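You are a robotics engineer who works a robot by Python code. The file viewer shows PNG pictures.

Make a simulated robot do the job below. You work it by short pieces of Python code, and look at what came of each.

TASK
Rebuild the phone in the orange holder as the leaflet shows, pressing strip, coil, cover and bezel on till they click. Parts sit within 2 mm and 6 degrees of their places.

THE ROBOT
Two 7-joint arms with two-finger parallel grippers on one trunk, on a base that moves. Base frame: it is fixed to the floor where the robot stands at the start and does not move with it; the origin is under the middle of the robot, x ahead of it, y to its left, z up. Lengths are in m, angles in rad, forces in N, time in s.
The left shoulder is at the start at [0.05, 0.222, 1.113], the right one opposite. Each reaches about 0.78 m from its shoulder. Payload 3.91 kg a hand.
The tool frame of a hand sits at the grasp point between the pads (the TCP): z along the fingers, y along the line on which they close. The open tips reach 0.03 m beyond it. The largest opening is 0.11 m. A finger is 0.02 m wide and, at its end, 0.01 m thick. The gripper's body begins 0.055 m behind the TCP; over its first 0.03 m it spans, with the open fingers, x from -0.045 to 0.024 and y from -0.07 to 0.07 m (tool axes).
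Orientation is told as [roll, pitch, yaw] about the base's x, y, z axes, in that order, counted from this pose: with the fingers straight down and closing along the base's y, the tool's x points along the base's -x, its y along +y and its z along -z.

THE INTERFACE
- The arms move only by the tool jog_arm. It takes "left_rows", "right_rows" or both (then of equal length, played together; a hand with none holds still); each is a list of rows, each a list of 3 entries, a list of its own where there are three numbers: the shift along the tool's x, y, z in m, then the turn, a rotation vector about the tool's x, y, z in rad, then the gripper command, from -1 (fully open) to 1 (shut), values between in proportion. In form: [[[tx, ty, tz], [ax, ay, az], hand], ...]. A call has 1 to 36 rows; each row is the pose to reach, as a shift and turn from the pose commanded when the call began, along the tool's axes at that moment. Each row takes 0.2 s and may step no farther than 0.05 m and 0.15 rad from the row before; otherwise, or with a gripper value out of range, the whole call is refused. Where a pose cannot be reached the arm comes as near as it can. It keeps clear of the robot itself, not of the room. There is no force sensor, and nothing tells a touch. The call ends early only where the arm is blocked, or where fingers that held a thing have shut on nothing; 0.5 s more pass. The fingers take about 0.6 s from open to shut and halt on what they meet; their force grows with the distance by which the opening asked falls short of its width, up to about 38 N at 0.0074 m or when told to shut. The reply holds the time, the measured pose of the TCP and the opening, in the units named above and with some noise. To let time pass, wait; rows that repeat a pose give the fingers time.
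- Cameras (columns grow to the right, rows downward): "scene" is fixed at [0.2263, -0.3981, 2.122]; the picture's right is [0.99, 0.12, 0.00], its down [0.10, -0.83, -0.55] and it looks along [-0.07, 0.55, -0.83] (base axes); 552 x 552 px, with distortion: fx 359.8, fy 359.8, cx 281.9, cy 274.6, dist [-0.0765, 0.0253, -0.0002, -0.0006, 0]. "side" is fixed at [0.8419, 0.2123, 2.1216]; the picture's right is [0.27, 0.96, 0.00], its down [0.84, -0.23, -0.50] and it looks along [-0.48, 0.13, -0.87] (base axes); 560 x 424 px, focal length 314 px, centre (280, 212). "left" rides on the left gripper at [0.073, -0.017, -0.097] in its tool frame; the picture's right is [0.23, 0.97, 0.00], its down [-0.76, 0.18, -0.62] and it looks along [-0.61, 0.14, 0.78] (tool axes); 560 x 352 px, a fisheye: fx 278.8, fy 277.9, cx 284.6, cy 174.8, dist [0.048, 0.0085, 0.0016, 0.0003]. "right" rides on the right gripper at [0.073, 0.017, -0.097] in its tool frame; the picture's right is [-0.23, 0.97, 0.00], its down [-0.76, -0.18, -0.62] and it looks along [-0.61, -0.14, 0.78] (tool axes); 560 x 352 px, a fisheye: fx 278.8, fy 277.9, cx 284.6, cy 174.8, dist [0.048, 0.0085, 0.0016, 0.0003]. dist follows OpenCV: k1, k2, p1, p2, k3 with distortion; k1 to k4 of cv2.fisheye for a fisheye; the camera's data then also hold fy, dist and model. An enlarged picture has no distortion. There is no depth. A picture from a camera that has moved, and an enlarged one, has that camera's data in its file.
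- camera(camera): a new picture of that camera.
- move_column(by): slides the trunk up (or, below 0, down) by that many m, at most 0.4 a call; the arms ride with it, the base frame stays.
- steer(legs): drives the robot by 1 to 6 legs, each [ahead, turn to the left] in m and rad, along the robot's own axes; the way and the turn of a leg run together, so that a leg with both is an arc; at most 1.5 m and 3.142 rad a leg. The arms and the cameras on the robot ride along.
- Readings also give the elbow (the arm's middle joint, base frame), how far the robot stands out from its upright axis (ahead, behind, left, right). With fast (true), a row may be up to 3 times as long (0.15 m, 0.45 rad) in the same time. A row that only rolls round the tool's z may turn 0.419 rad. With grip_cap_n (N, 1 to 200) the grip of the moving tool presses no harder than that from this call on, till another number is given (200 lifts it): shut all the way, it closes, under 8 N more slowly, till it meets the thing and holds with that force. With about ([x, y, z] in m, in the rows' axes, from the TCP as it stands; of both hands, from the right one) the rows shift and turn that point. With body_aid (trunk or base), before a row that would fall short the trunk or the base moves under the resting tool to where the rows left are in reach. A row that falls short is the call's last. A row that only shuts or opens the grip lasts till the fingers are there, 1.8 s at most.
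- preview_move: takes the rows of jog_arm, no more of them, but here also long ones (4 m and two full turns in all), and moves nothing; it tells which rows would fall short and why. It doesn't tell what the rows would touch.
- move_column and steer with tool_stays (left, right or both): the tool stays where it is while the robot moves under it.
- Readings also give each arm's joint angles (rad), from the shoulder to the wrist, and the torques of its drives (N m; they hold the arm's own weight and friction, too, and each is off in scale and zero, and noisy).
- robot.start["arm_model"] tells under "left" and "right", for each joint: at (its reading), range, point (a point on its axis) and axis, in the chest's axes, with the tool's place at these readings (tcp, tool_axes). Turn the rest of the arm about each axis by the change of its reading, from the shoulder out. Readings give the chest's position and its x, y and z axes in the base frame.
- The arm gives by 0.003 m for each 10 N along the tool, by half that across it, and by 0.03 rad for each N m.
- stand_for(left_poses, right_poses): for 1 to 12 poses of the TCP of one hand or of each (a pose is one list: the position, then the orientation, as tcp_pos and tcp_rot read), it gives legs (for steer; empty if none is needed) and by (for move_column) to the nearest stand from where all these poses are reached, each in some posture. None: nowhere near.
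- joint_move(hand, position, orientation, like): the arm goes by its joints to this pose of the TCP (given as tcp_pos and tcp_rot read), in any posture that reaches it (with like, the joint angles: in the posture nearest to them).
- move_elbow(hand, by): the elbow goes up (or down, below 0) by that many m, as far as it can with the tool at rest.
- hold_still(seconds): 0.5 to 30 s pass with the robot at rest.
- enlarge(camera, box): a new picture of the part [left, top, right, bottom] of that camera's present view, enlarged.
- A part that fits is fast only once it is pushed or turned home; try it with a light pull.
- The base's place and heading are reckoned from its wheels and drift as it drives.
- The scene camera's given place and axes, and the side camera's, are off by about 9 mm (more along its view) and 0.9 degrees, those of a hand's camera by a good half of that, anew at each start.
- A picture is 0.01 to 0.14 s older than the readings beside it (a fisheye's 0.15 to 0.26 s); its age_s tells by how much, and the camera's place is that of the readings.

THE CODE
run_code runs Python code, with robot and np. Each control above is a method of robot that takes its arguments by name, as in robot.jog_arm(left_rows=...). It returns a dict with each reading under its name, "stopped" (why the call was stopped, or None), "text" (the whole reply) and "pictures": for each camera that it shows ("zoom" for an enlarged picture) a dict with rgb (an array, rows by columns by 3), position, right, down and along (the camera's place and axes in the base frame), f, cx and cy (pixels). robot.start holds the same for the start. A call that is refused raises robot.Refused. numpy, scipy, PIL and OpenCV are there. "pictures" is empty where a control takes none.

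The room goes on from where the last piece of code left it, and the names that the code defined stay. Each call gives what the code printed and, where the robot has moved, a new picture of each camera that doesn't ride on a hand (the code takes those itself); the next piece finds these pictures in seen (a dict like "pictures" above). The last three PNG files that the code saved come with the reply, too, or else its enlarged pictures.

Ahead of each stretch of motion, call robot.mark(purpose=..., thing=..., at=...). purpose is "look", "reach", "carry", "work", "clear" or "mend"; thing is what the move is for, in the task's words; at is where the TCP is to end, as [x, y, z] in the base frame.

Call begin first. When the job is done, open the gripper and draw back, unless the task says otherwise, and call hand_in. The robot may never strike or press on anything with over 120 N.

Request:
begin()

```text
The code runs in /workdir/runs/start0.
t: 0.0
left_tcp_pos: [0.3518, 0.4574, 1.1046]
left_tcp_rot: [0.0, 0.0, 0.001]
left_grip_width: 0.11
left_joint angles: [-0.002, 2.011, 0.216, 1.667, 2.035, -1.721, 0.182]
left_joint torques: [4.89, 9.97, 6.67, -2.6, 0.13, -0.04, 0.12]
left_elbow: [0.069, 0.491, 1.2432]
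right_tcp_pos: [0.4031, -0.0019, 1.1484]
right_tcp_rot: [0.0, 0.0, 0.001]
right_grip_width: 0.1101
right_joint angles: [1.998, 0.19, -1.374, 1.4, -1.182, 1.897, -1.826]
right_joint torques: [10.98, 0.05, 4.81, -2.04, 0.28, -0.02, 0.16]
right_elbow: [0.3184, -0.2596, 1.2381]
trunk travel left (down, up): [-0.355, 0.128]
robot x, y, heading: [0.0006, -0.0017, 0.001]
stands out: [0.449, 0.293, 0.554, 0.323]
chest position: [0.0003, 0.0004, 1.1128]
chest axes: [[1.0, 0.0, 0.0], [0.0, 1.0, 0.0], [0.0, 0.0, 1.0]]
at 0 s; pictures: scene, side
```

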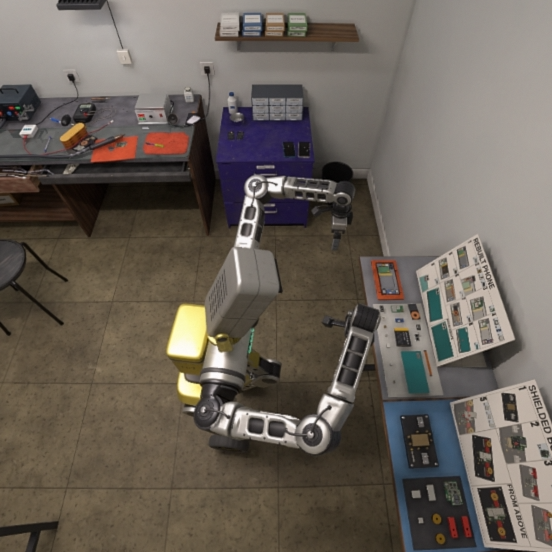

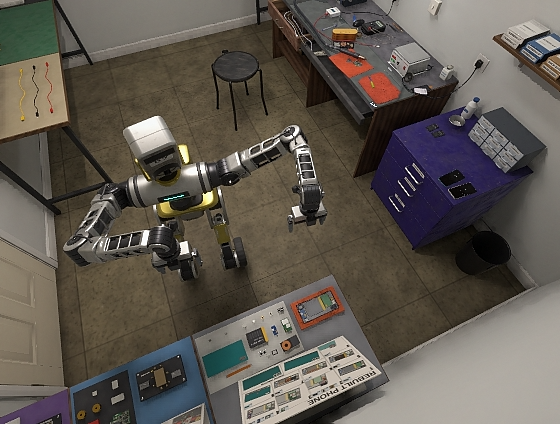

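```python
from PIL import Image
def save(p,name,scale=1):
    im=Image.fromarray(p['rgb'] if isinstance(p,dict) else p)
    if scale!=1: im=im.resize((int(im.width*scale),int(im.height*scale)),Image.LANCZOS)
    im.save(name)
r=robot.enlarge(camera='scene',box=[410,228,520,372]); z1=r['pictures']['zoom']; print(z1['rgb'].shape, {k:v for k,v in z1.items() if k!='rgb'})
save(z1,'a.png')
r=robot.enlarge(camera='side',box=[235,330,385,424]); z2=r['pictures']['zoom']; save(z2,'b.png')
r=robot.enlarge(camera='side',box=[190,275,360,395]); z3=r['pictures']['zoom']; save(z3,'c.png')
print(robot.start.keys()); print(robot.start['arm_model'])
```

```text
(552, 552, 3) {'position': array([ 0.2263, -0.3981,  2.122 ]), 'right': array([0.9923, 0.1239, 0.    ]), 'down': array([ 0.1033, -0.8269, -0.5528]), 'along': array([-0.0685,  0.5486, -0.8333]), 'f': 1331.8, 'cx': -420.7, 'cy': 178.0, 'age_s': 0.048}
dict_keys(['stopped', 'text', 't', 'left_tcp_pos', 'left_tcp_rot', 'left_grip_width', 'left_joint angles', 'left_joint torques', 'left_elbow', 'right_tcp_pos', 'right_tcp_rot', 'right_grip_width', 'right_joint angles', 'right_joint torques', 'right_elbow', 'trunk travel left (down, up)', 'robot x, y, heading', 'stands out', 'chest position', 'chest axes', 'pictures', 'arm_model'])
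{'left': {'at': [-0.00244, 2.01044, 0.21555, 1.66714, 2.03418, -1.72055, 0.18064], 'range': [[-1.15192, 2.96706], [-0.40143, 2.56563], [-2.56563, 2.56563], [0.03491, 2.51327], [-2.86234, 2.86234], [-2.00713, 2.00713], [-3.00197, 3.00197]], 'point': [[0.05, 0.1578, 0.0], [0.05, 0.2222, 0.0], [0.0501, 0.303, 0.038], [0.0699, 0.4897, 0.1305], [0.1614, 0.4912, 0.1531], [0.3519, 0.4564, 0.1823], [0.3519, 0.4564, 0.1273]], 'axis': [[0.0, -1.0, 0.0], [1.0, 0.0, -0.0025], [-0.0011, -0.9049, -0.4257], [0.2117, 0.4158, -0.8845], [-0.9727, 0.1777, -0.1493], [-0.1797, -0.9837, -0.0001], [-0.0001, -0.0001, 1.0]], 'slides': [False, False, False, False, False, False, False], 'tcp': [0.3519, 0.4564, -0.0077], 'tool_axes': [[-1.0, 0.0, -0.0001], [0.0, 1.0, 0.0001], [0.0001, 0.0001, -1.0]]}, 'right': {'at': [1.99927, 0.19094, -1.3741, 1.39993, -1.18211, 1.89735, -1.82492], 'range': [[-1.15192, 2.96706], [-0.40143, 2.56563], [-2.56563, 2.56563], [0.03491, 2.51327], [-2.86234, 2.86234], [-2.00713, 2.00713], [-3.00197, 3.00197]], 'point': [[0.05, -0.1578, 0.0], [0.05, -0.2222, 0.0], [0.1297, -0.2392, 0.0364], [0.3175, -0.2595, 0.1265], [0.3568, -0.182, 0.1632], [0.4036, -0.0025, 0.226], [0.4036, -0.0025, 0.171]], 'axis': [[0.0, -1.0, 0.0], [0.4154, 0.0, -0.9096], [0.8931, -0.1898, 0.4079], [-0.4412, -0.1918, 0.8767], [0.2387, 0.9166, 0.3207], [-0.9677, 0.2519, 0.0003], [-0.0003, -0.0001, -1.0]], 'slides': [False, False, False, False, False, False, False], 'tcp': [0.4035, -0.0025, 0.036], 'tool_axes': [[-1.0, 0.0005, 0.0003], [0.0005, 1.0, -0.0001], [-0.0003, -0.0001, -1.0]]}}
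at 0 s; pictures: a.png, b.png, c.png
```

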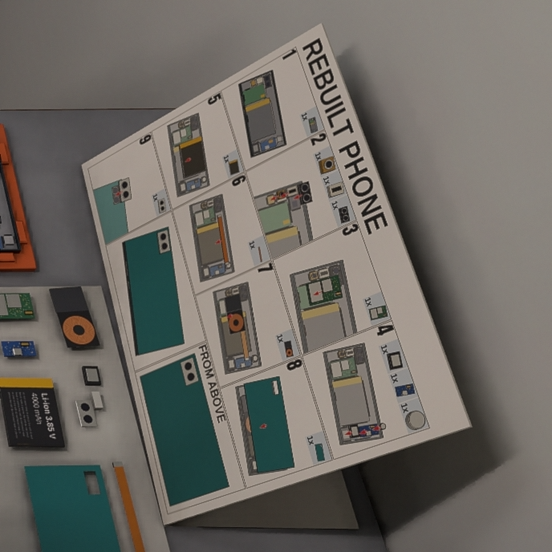

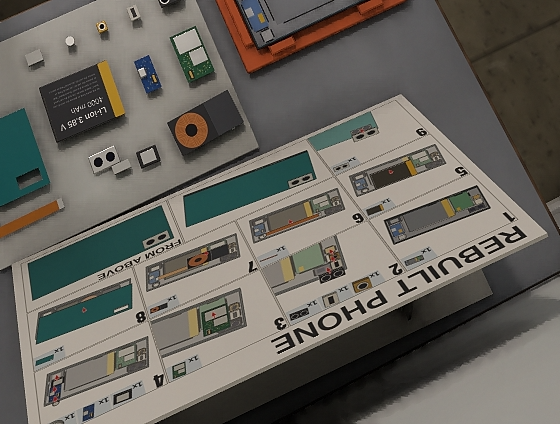

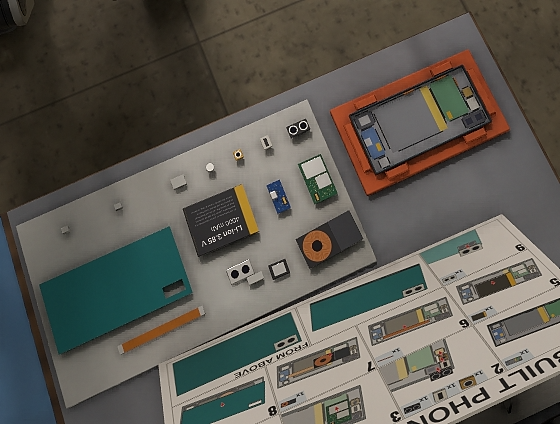

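```python
import cv2
def zoom(cam,box):
    return robot.enlarge(camera=cam,box=[float(b) for b in box])['pictures']['zoom']
za=zoom('scene',[445,240,495,290]); zb=zoom('scene',[457,275,507,325]); zc=zoom('scene',[465,305,515,355])
for z,n in ((za,'a'),(zb,'b'),(zc,'c')):
    save(np.ascontiguousarray(np.rot90(z['rgb'])),n+'.png',1.8)
```

```text
at 0 s; pictures: a.png, b.png, c.png
```

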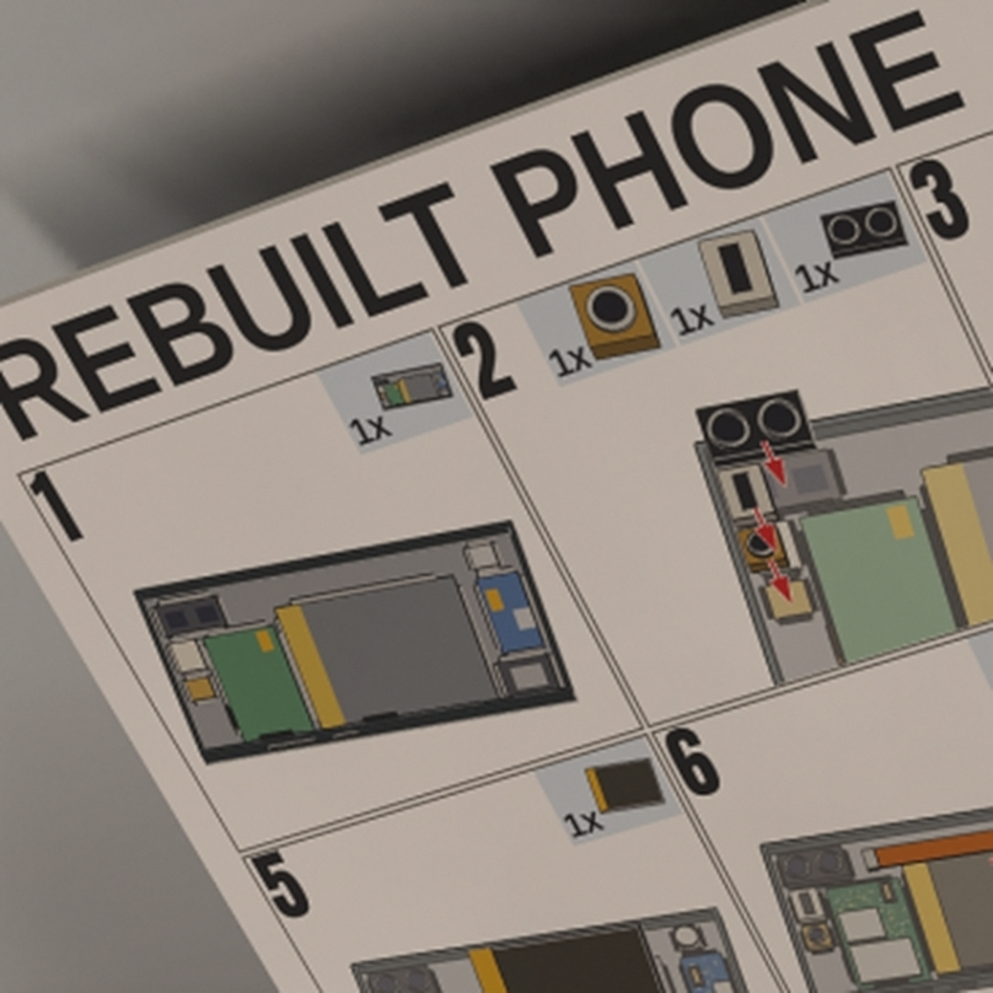

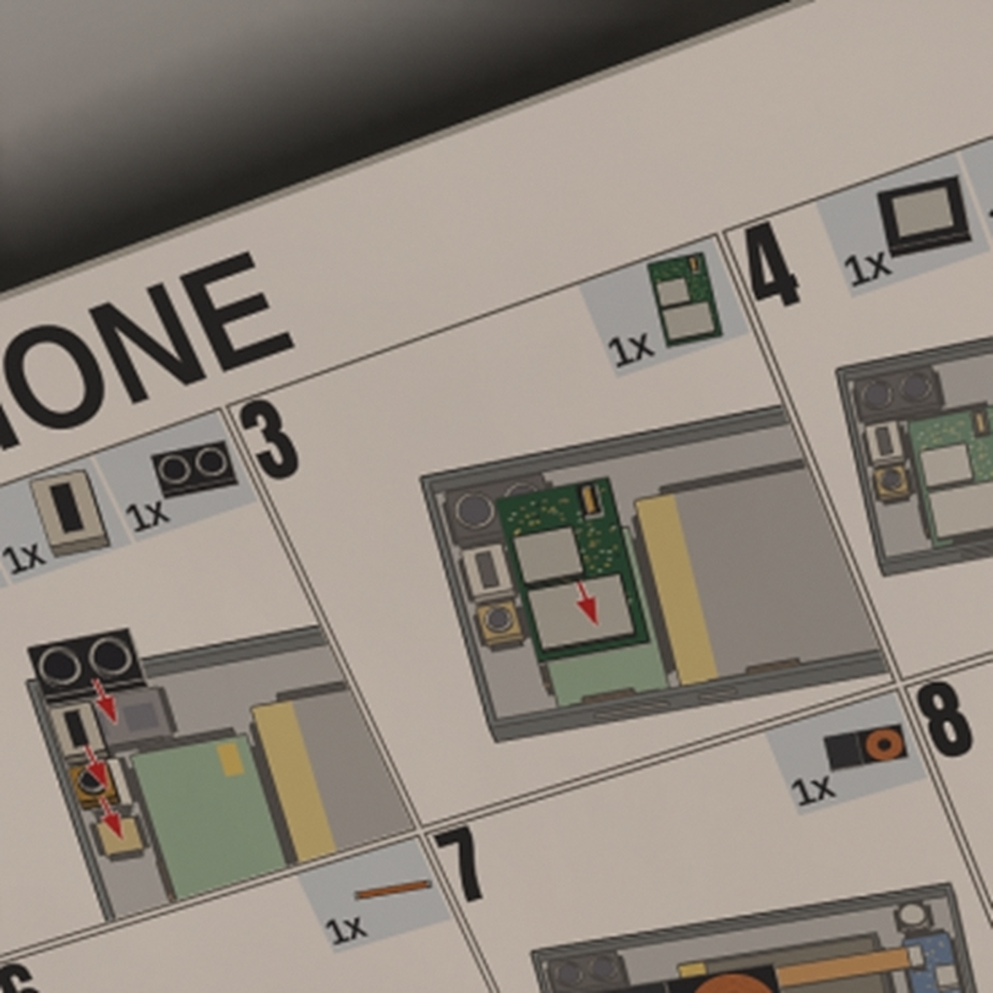

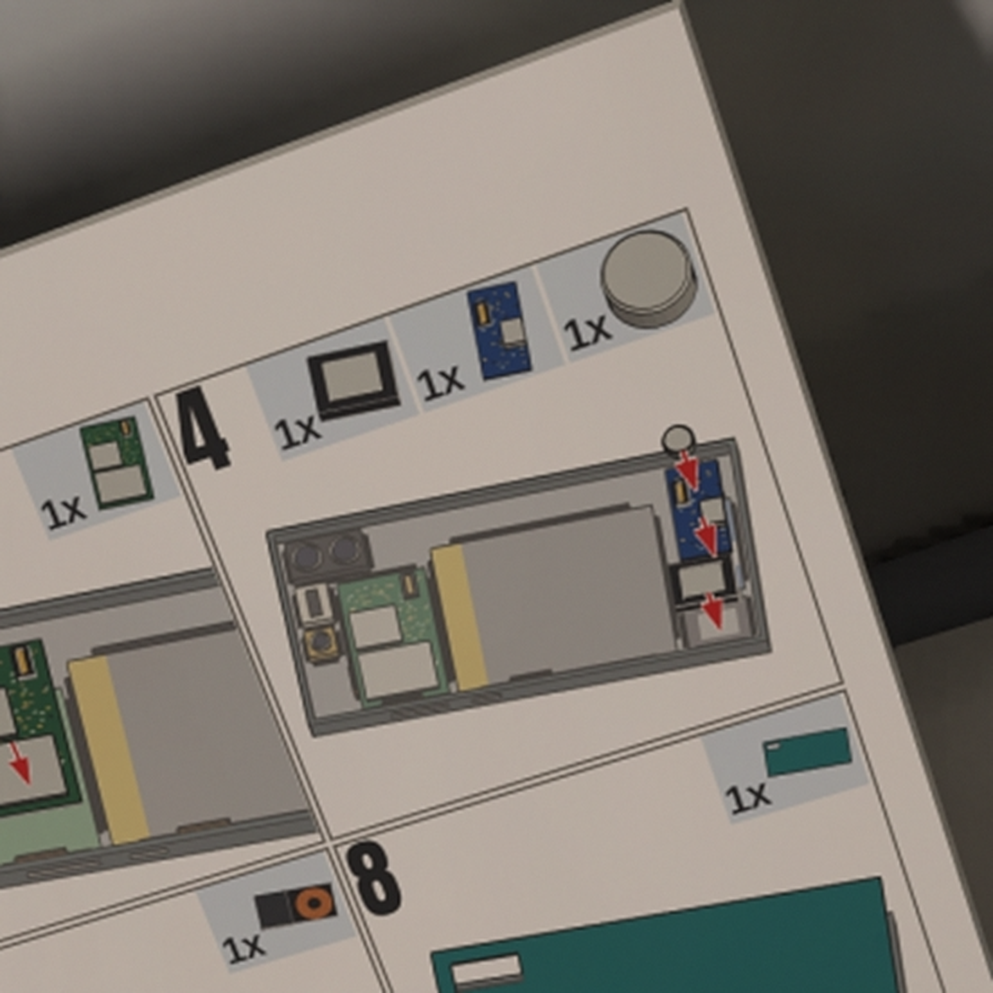

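```python
za=zoom('scene',[430,255,480,305]); zb=zoom('scene',[443,295,503,355]); zc=zoom('scene',[412,260,457,305])
for z,n in ((za,'a'),(zb,'b'),(zc,'c')):
    save(np.ascontiguousarray(np.rot90(z['rgb'])),n+'.png',1.8)
```

```text
at 0 s; pictures: a.png, b.png, c.png
```

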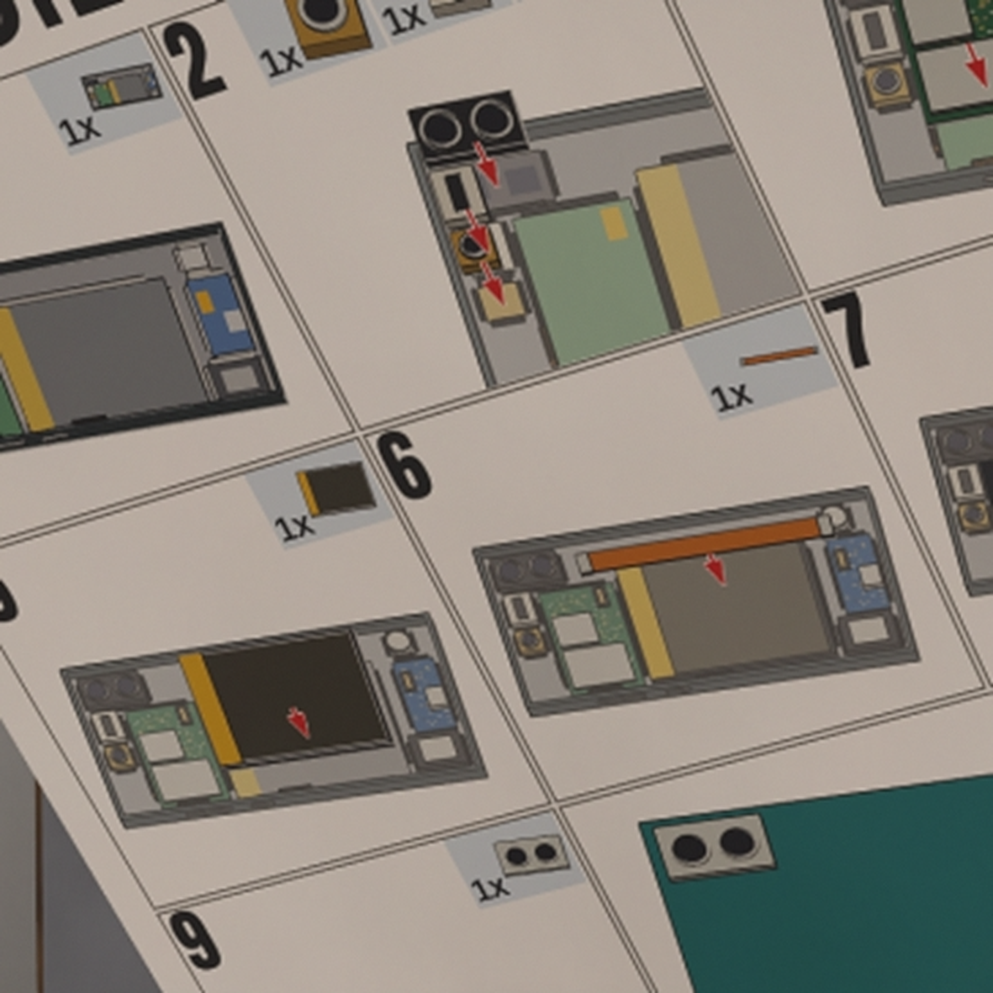

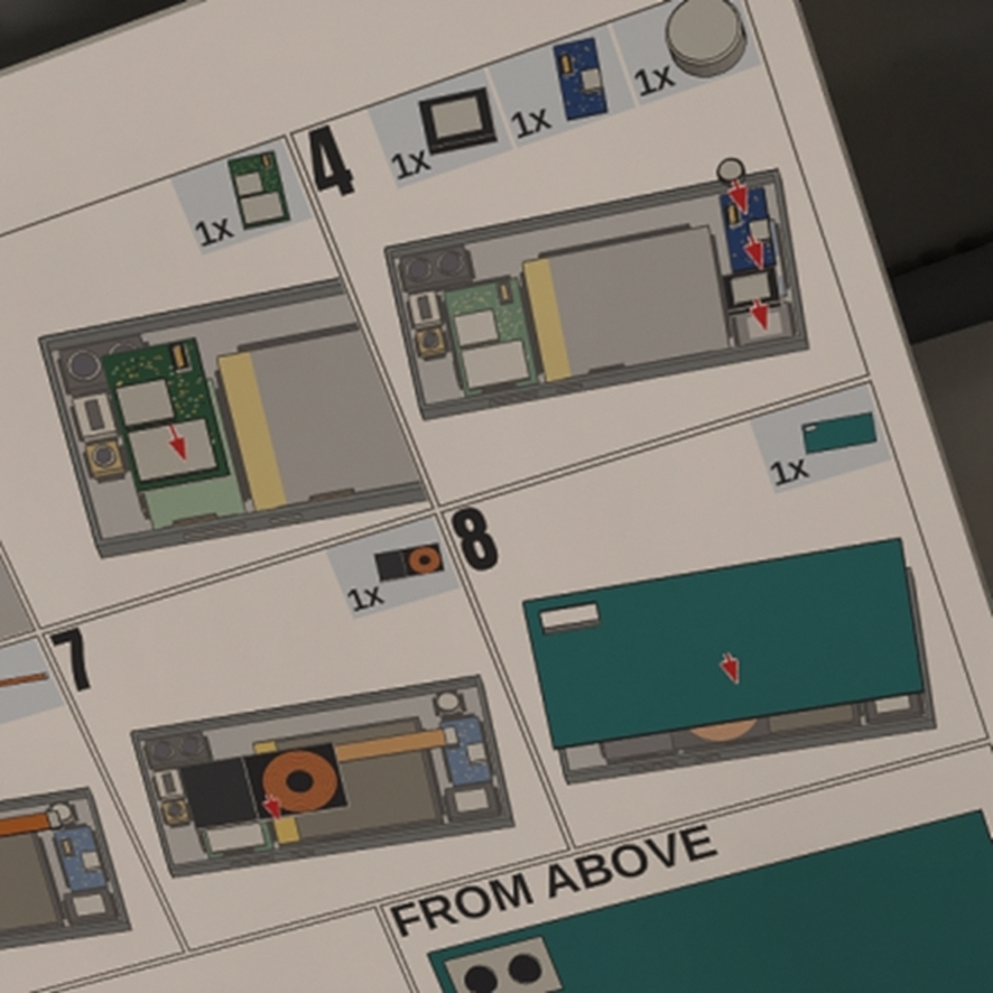

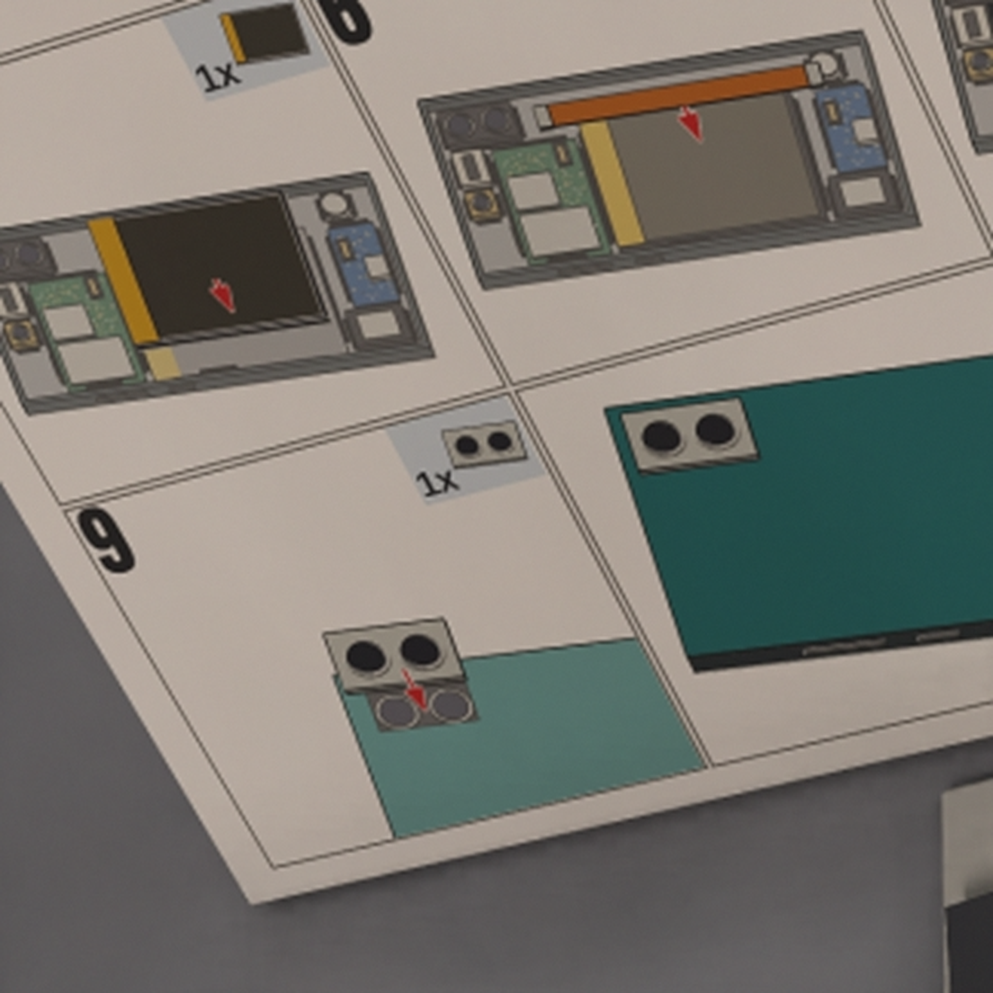

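```python
za=zoom('side',[283,283,353,336]); zb=zoom('side',[240,305,310,358]); zc=zoom('side',[193,322,273,382])
for z,n in ((za,'a'),(zb,'b'),(zc,'c')):
    save(z,n+'.png',2)
```

```text
at 0 s; pictures: a.png, b.png, c.png
```

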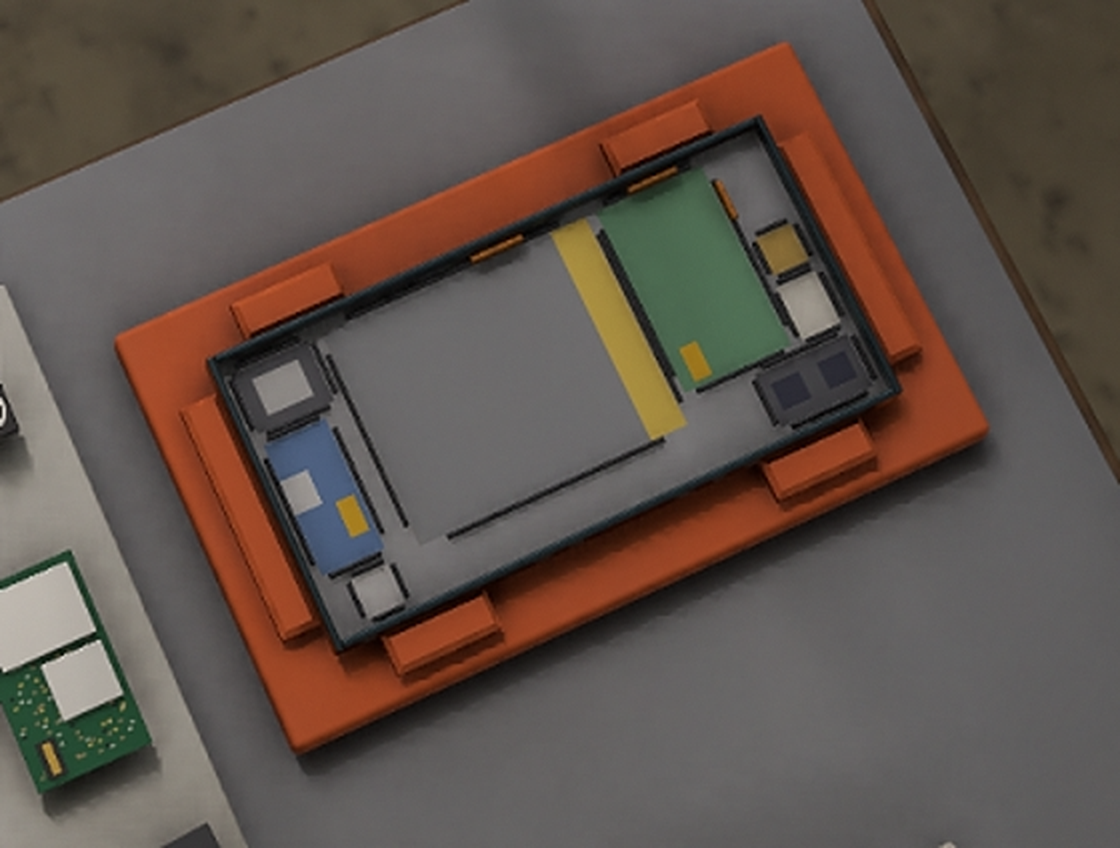

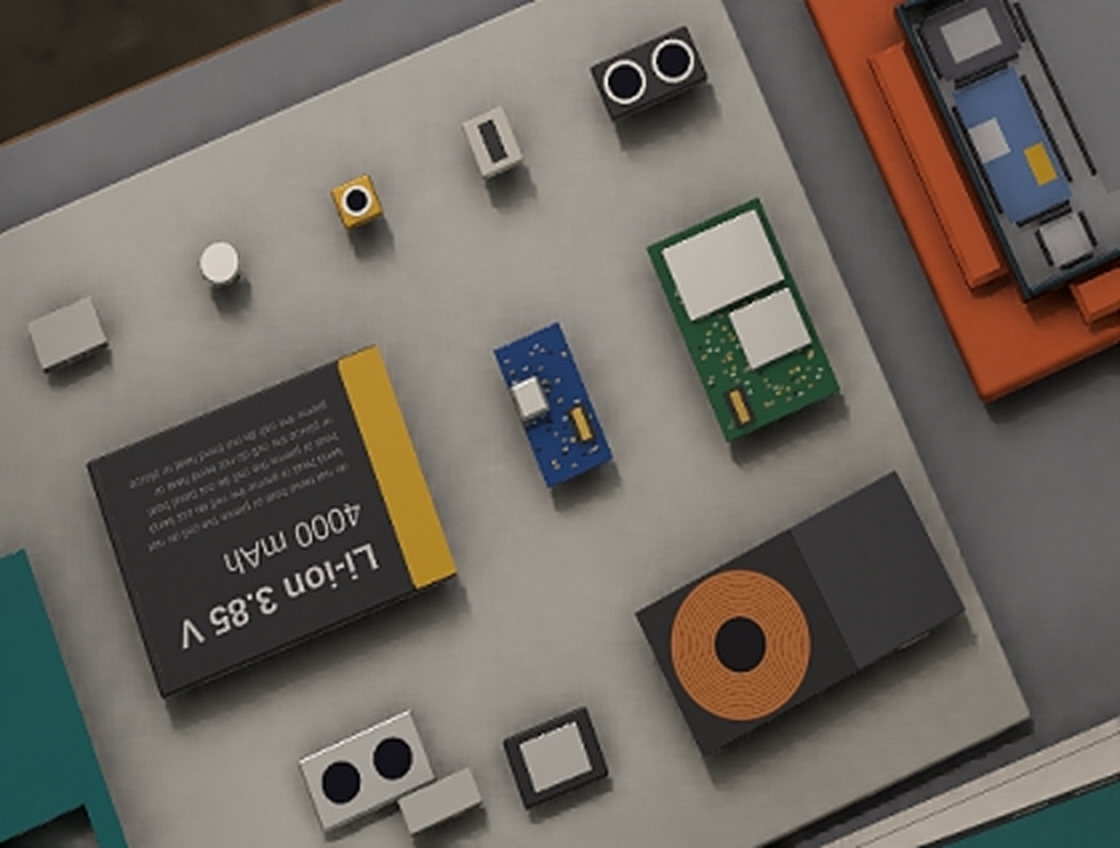

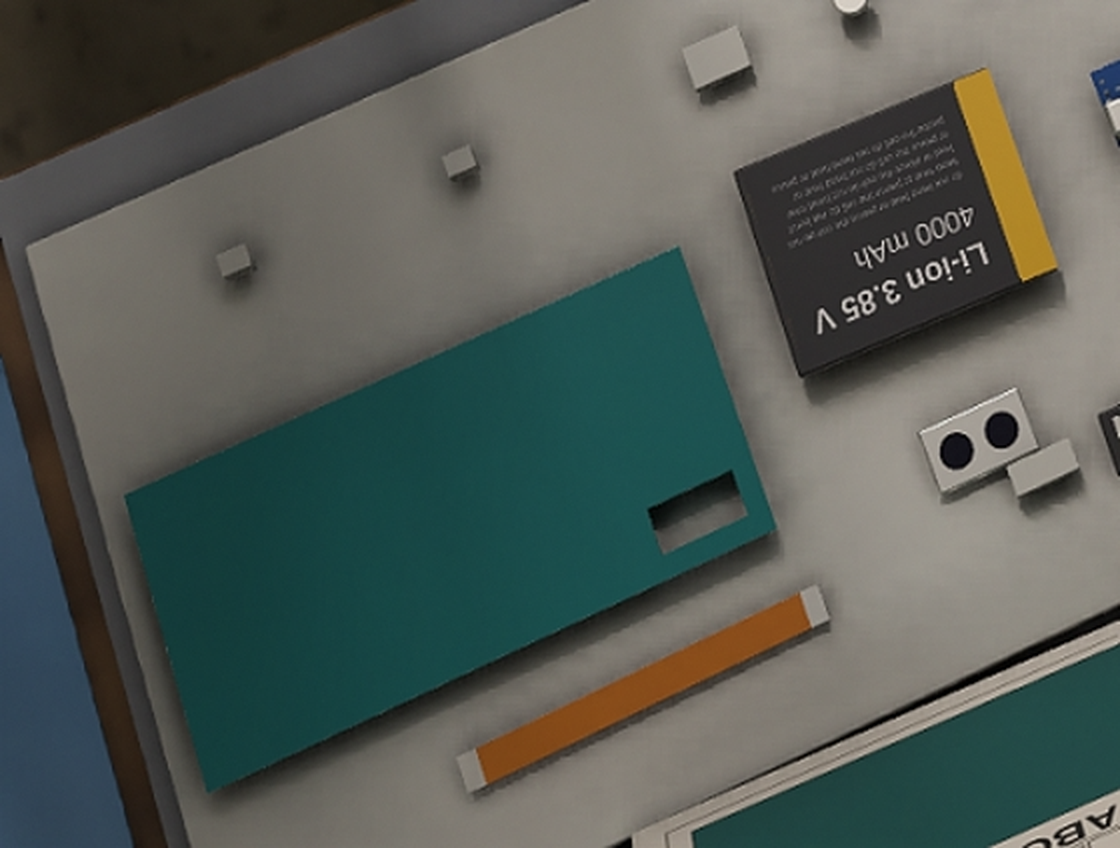

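```python
S={}
S['side_holder'],S['side_parts'],S['side_cover']=za,zb,zc
za=zoom('scene',[362,255,412,305]); zb=zoom('scene',[370,298,425,353]); zc=zoom('scene',[378,340,442,404])
S['scene_holder'],S['scene_parts'],S['scene_cover']=za,zb,zc
for z,n in ((za,'a'),(zb,'b'),(zc,'c')):
    save(z,n+'.png',2)
```

```text
at 0 s; pictures: a.png, b.png, c.png
```

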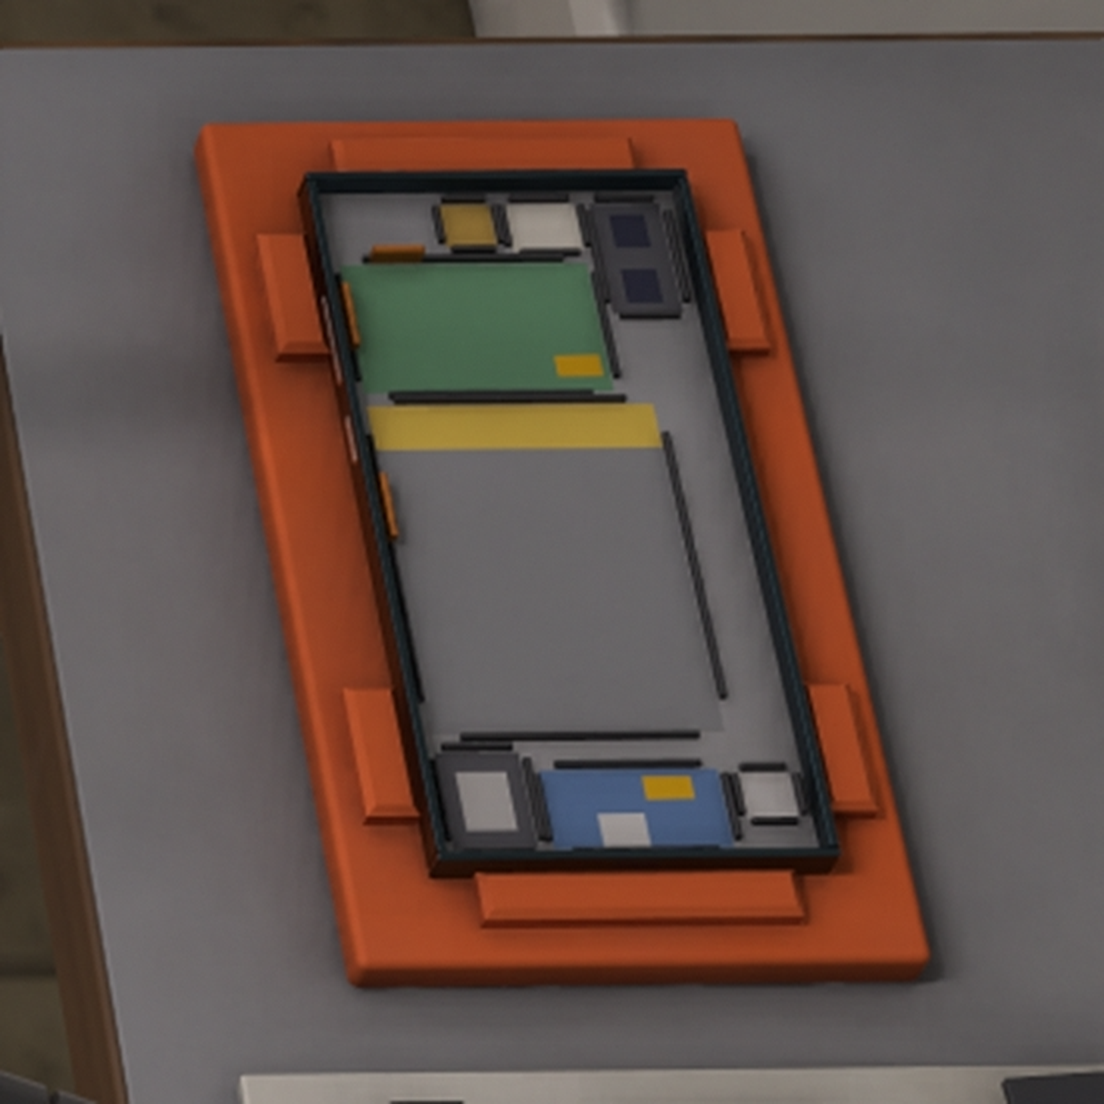

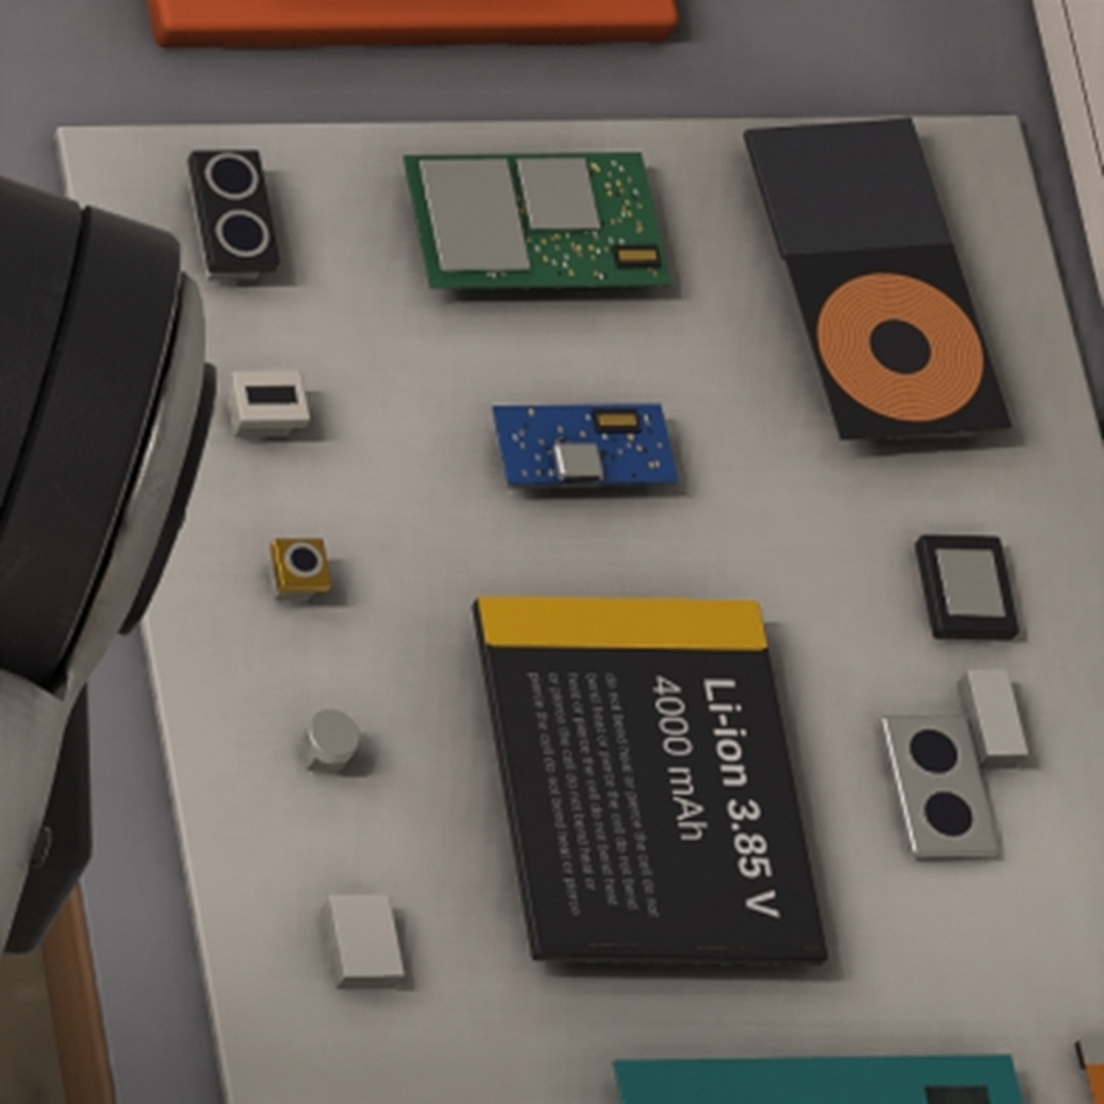

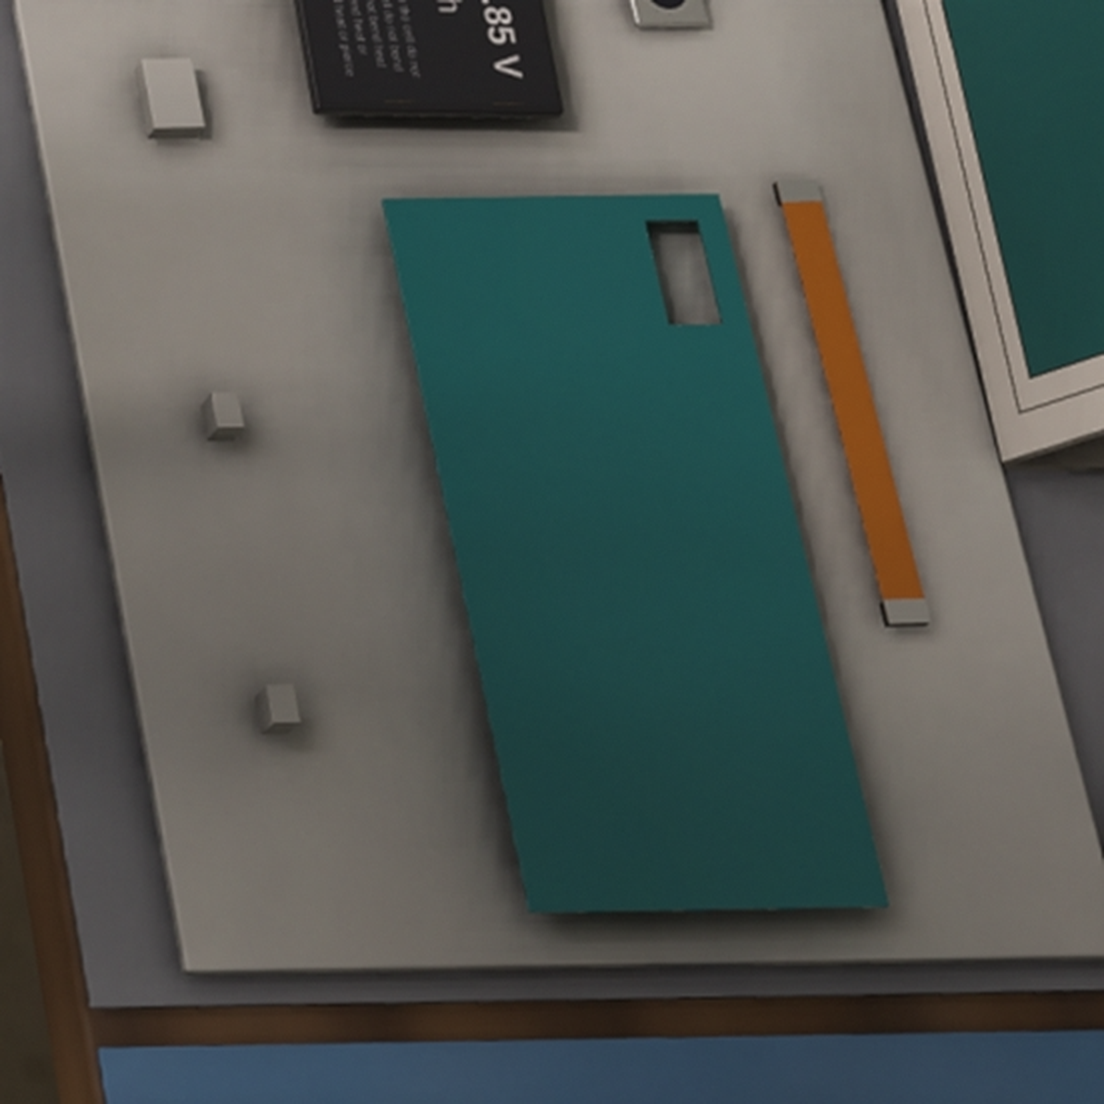

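```python
np.set_printoptions(precision=4,suppress=True,linewidth=160)
def ray(p,u,v):
    if p.get('model') and 'fish' in str(p.get('model')):
        K=np.array([[p['f'],0,p['cx']],[0,p.get('fy',p['f']),p['cy']],[0,0,1.]])
        xy=cv2.fisheye.undistortPoints(np.array([[[u,v]]],float),K,np.array(p['dist'],float))[0,0]
    else:
        xy=[(u-p['cx'])/p['f'],(v-p['cy'])/p.get('fy',p['f'])]
    d=np.array(p['right'])*xy[0]+np.array(p['down'])*xy[1]+np.array(p['along'])
    return np.array(p['position'],float),d/np.linalg.norm(d)
def tri(rs):
    A=np.zeros((3,3));b=np.zeros(3)
    for o,d in rs:
        M=np.eye(3)-np.outer(d,d);A+=M;b+=M@o
    P=np.linalg.solve(A,b)
    return P,[np.linalg.norm(np.cross(P-o,d)) for o,d in rs]
def onz(p,u,v,z):
    o,d=ray(p,u,v);return o+d*(z-o[2])/d[2]
pairs={
'ph_near_top':('holder',(760,118),(306,174)),
'ph_far_top':('holder',(900,390),(686,171)),
'ph_far_bot':('holder',(338,650),(838,853)),
'ph_near_bot':('holder',(208,358),(437,857)),
'hold_nt':('holder',(786,43),(203,126)),
'hold_ft':('holder',(989,428),(736,120)),
'hold_fb':('holder',(299,750),(929,958)),
'hold_nb':('holder',(116,338),(355,966)),
'bat_nt':('parts',(376,345),(479,598)),
'bat_ft':('parts',(456,573),(759,601)),
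'bat_fb':('parts',(165,695),(826,956)),
'bat_nb':('parts',(88,463),(538,955)),
'fcam':('parts',(357,201),(304,559)),
'vib':('parts',(219,261),(335,733)),
'coil':('parts',(740,644),(900,346)),
'mat_ft':('parts',(1030,718),(1018,116)),
'cov_nt':('cover',(680,247),(383,199)),
'cov_ft':('cover',(775,530),(720,195)),
'cov_fb':('cover',(209,792),(888,906)),
'cov_nb':('cover',(125,494),(530,912)),
'mat_nb':('cover',(27,244),(185,969)),
}
T={}
for k,(n,a,b) in pairs.items():
    P,e=tri([ray(S['side_'+n],a[0]/2,a[1]/2),ray(S['scene_'+n],b[0]/2,b[1]/2)]);T[k]=P
    print(k,P,np.round(e,4))
for c in ('left','right'):
    p=robot.camera(camera=c)['pictures'][c]; save(p,c+'.png',2); print({k:v for k,v in p.items() if k!='rgb'})
```

```text
ph_near_top [0.5333 0.522  0.8631] [0.0239 0.0239]
ph_far_top [0.6073 0.5309 0.8657] [0.0235 0.0235]
ph_far_bot [0.6289 0.3784 0.8644] [0.0227 0.0227]
ph_near_bot [0.5543 0.3686 0.8635] [0.0225 0.0225]
hold_nt [0.5149 0.5371 0.8551] [0.024 0.024]
hold_ft [0.6203 0.5509 0.8575] [0.0236 0.0236]
hold_fb [0.6471 0.3633 0.8558] [0.0225 0.0225]
hold_nb [0.541  0.3491 0.8532] [0.0227 0.0227]
bat_nt [0.598  0.2245 0.8606] [0.0211 0.0211]
bat_ft [0.6526 0.2303 0.8616] [0.0213 0.0213]
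bat_fb [0.6604 0.1583 0.8601] [0.0206 0.0206]
bat_nb [0.6058 0.1519 0.8593] [0.0206 0.0206]
fcam [0.5641 0.2283 0.8608] [0.0214 0.0214]
vib [0.5689 0.1926 0.8597] [0.021 0.021]
coil [0.6849 0.2904 0.8613] [0.0217 0.0217]
mat_ft [0.7169 0.3519 0.8521] [0.0223 0.0223]
cov_nt [0.6201 0.1335 0.8565] [0.0207 0.0207]
cov_ft [0.6949 0.1431 0.8587] [0.0208 0.0208]
cov_fb [ 0.7162 -0.0097  0.8562] [0.0194 0.0194]
cov_nb [ 0.6414 -0.0202  0.8554] [0.0194 0.0194]
mat_nb [ 0.5712 -0.0385  0.8461] [0.0193 0.0193]
{'position': array([0.2791, 0.4385, 1.2021]), 'right': array([-0.2267,  0.9739,  0.0009]), 'down': array([0.7623, 0.1768, 0.6227]), 'along': array([ 0.6062,  0.1419, -0.7825]), 'f': 278.8, 'cx': 284.6, 'cy': 174.8, 'fy': 277.9, 'dist': array([0.048 , 0.0085, 0.0016, 0.0003]), 'model': 'fisheye', 'age_s': 0.184}
{'position': array([0.3297, 0.0157, 1.2481]), 'right': array([0.2278, 0.9737, 0.001 ]), 'down': array([ 0.7613, -0.1787,  0.6233]), 'along': array([ 0.6071, -0.1413, -0.7821]), 'f': 278.8, 'cx': 284.6, 'cy': 174.8, 'fy': 277.9, 'dist': array([0.048 , 0.0085, 0.0016, 0.0003]), 'model': 'fisheye', 'age_s': 0.235}
at 0 s; pictures: left.png, right.png
```

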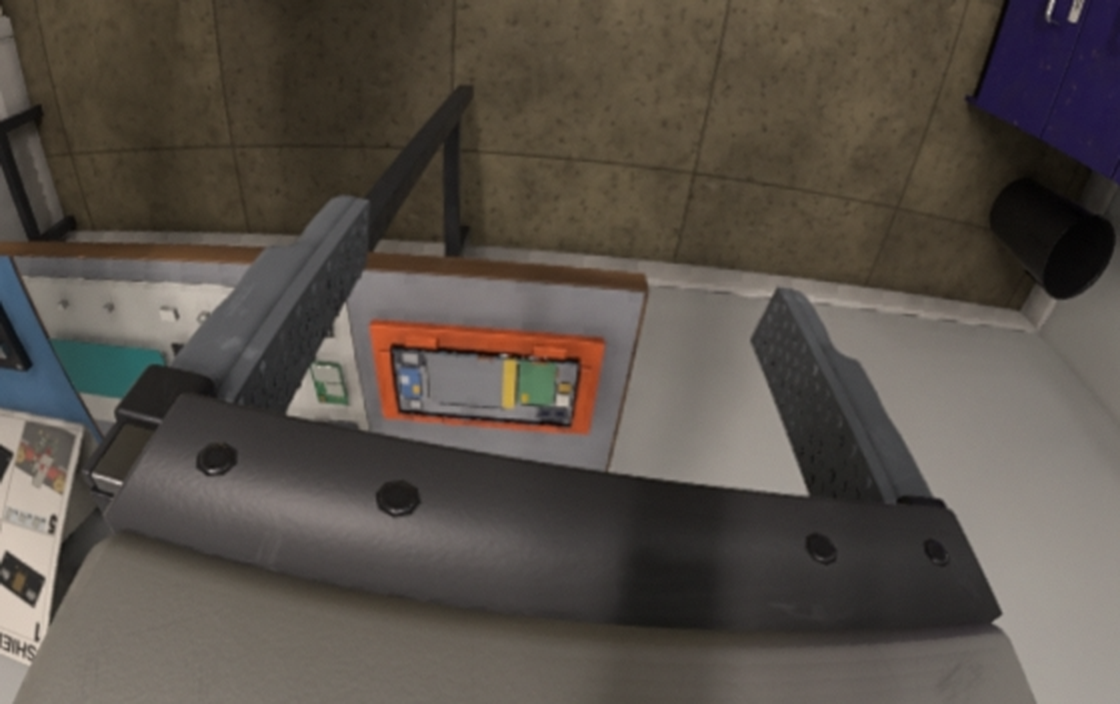

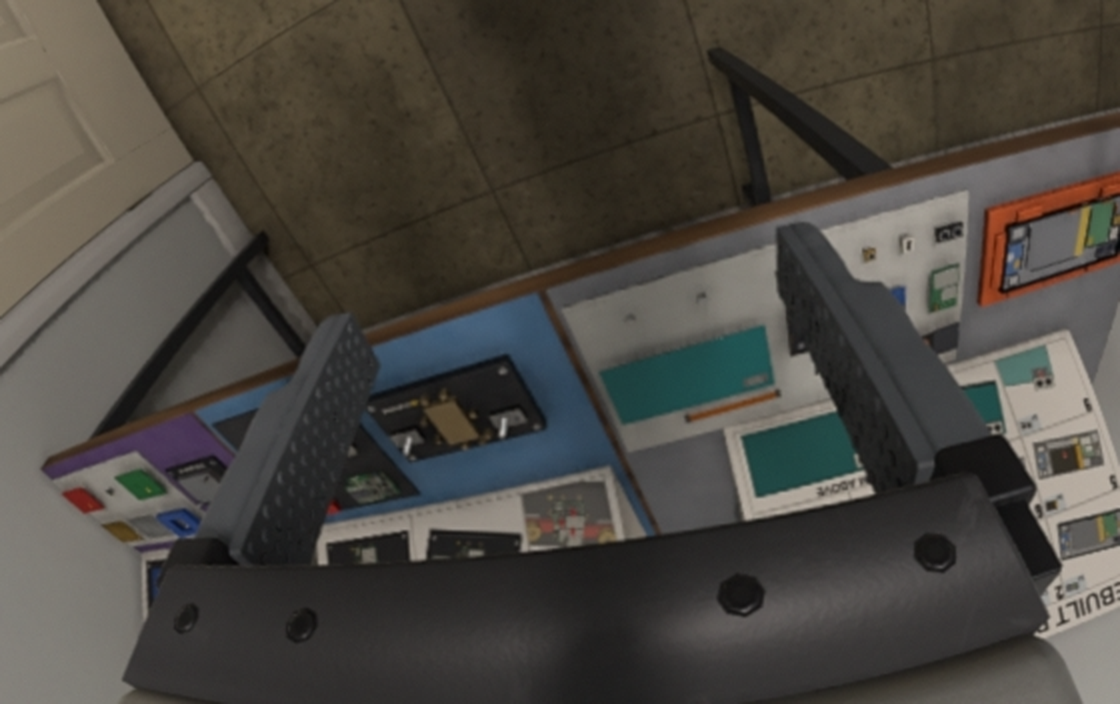

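```python
za=zoom('left',[120,85,213,144]); zb=zoom('left',[355,135,448,194]); zc=zoom('left',[183,150,307,228])
S['l_f1'],S['l_f2'],S['l_holder']=za,zb,zc
for z,n in ((za,'a'),(zb,'b'),(zc,'c')):
    save(z,n+'.png',2); print({k:v for k,v in z.items() if k!='rgb'})
r=robot.enlarge(camera='left',box=[183,150,307,228]); print(r['text']); print(r.keys())
```

```text
{'position': array([0.2791, 0.4385, 1.2021]), 'right': array([-0.2267,  0.9739,  0.0009]), 'down': array([0.7623, 0.1768, 0.6227]), 'along': array([ 0.6062,  0.1419, -0.7825]), 'f': 1347.8, 'cx': 913.9, 'cy': 606.5, 'age_s': 0.184}
{'position': array([0.2791, 0.4385, 1.2021]), 'right': array([-0.2267,  0.9739,  0.0009]), 'down': array([0.7623, 0.1768, 0.6227]), 'along': array([ 0.6062,  0.1419, -0.7825]), 'f': 1411.6, 'cx': -363.5, 'cy': 338.4, 'age_s': 0.184}
{'position': array([0.2791, 0.4385, 1.2021]), 'right': array([-0.2267,  0.9739,  0.0009]), 'down': array([0.7623, 0.1768, 0.6227]), 'along': array([ 0.6062,  0.1419, -0.7825]), 'f': 1206.4, 'cx': 461.7, 'cy': 214.6, 'age_s': 0.184}
4.33 times; it has an f, cx and cy of its own
dict_keys(['stopped', 'text', '4.33 times; it has an f, cx and cy of its own', 'pictures'])
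at 0 s; pictures: a.png, b.png, c.png
```

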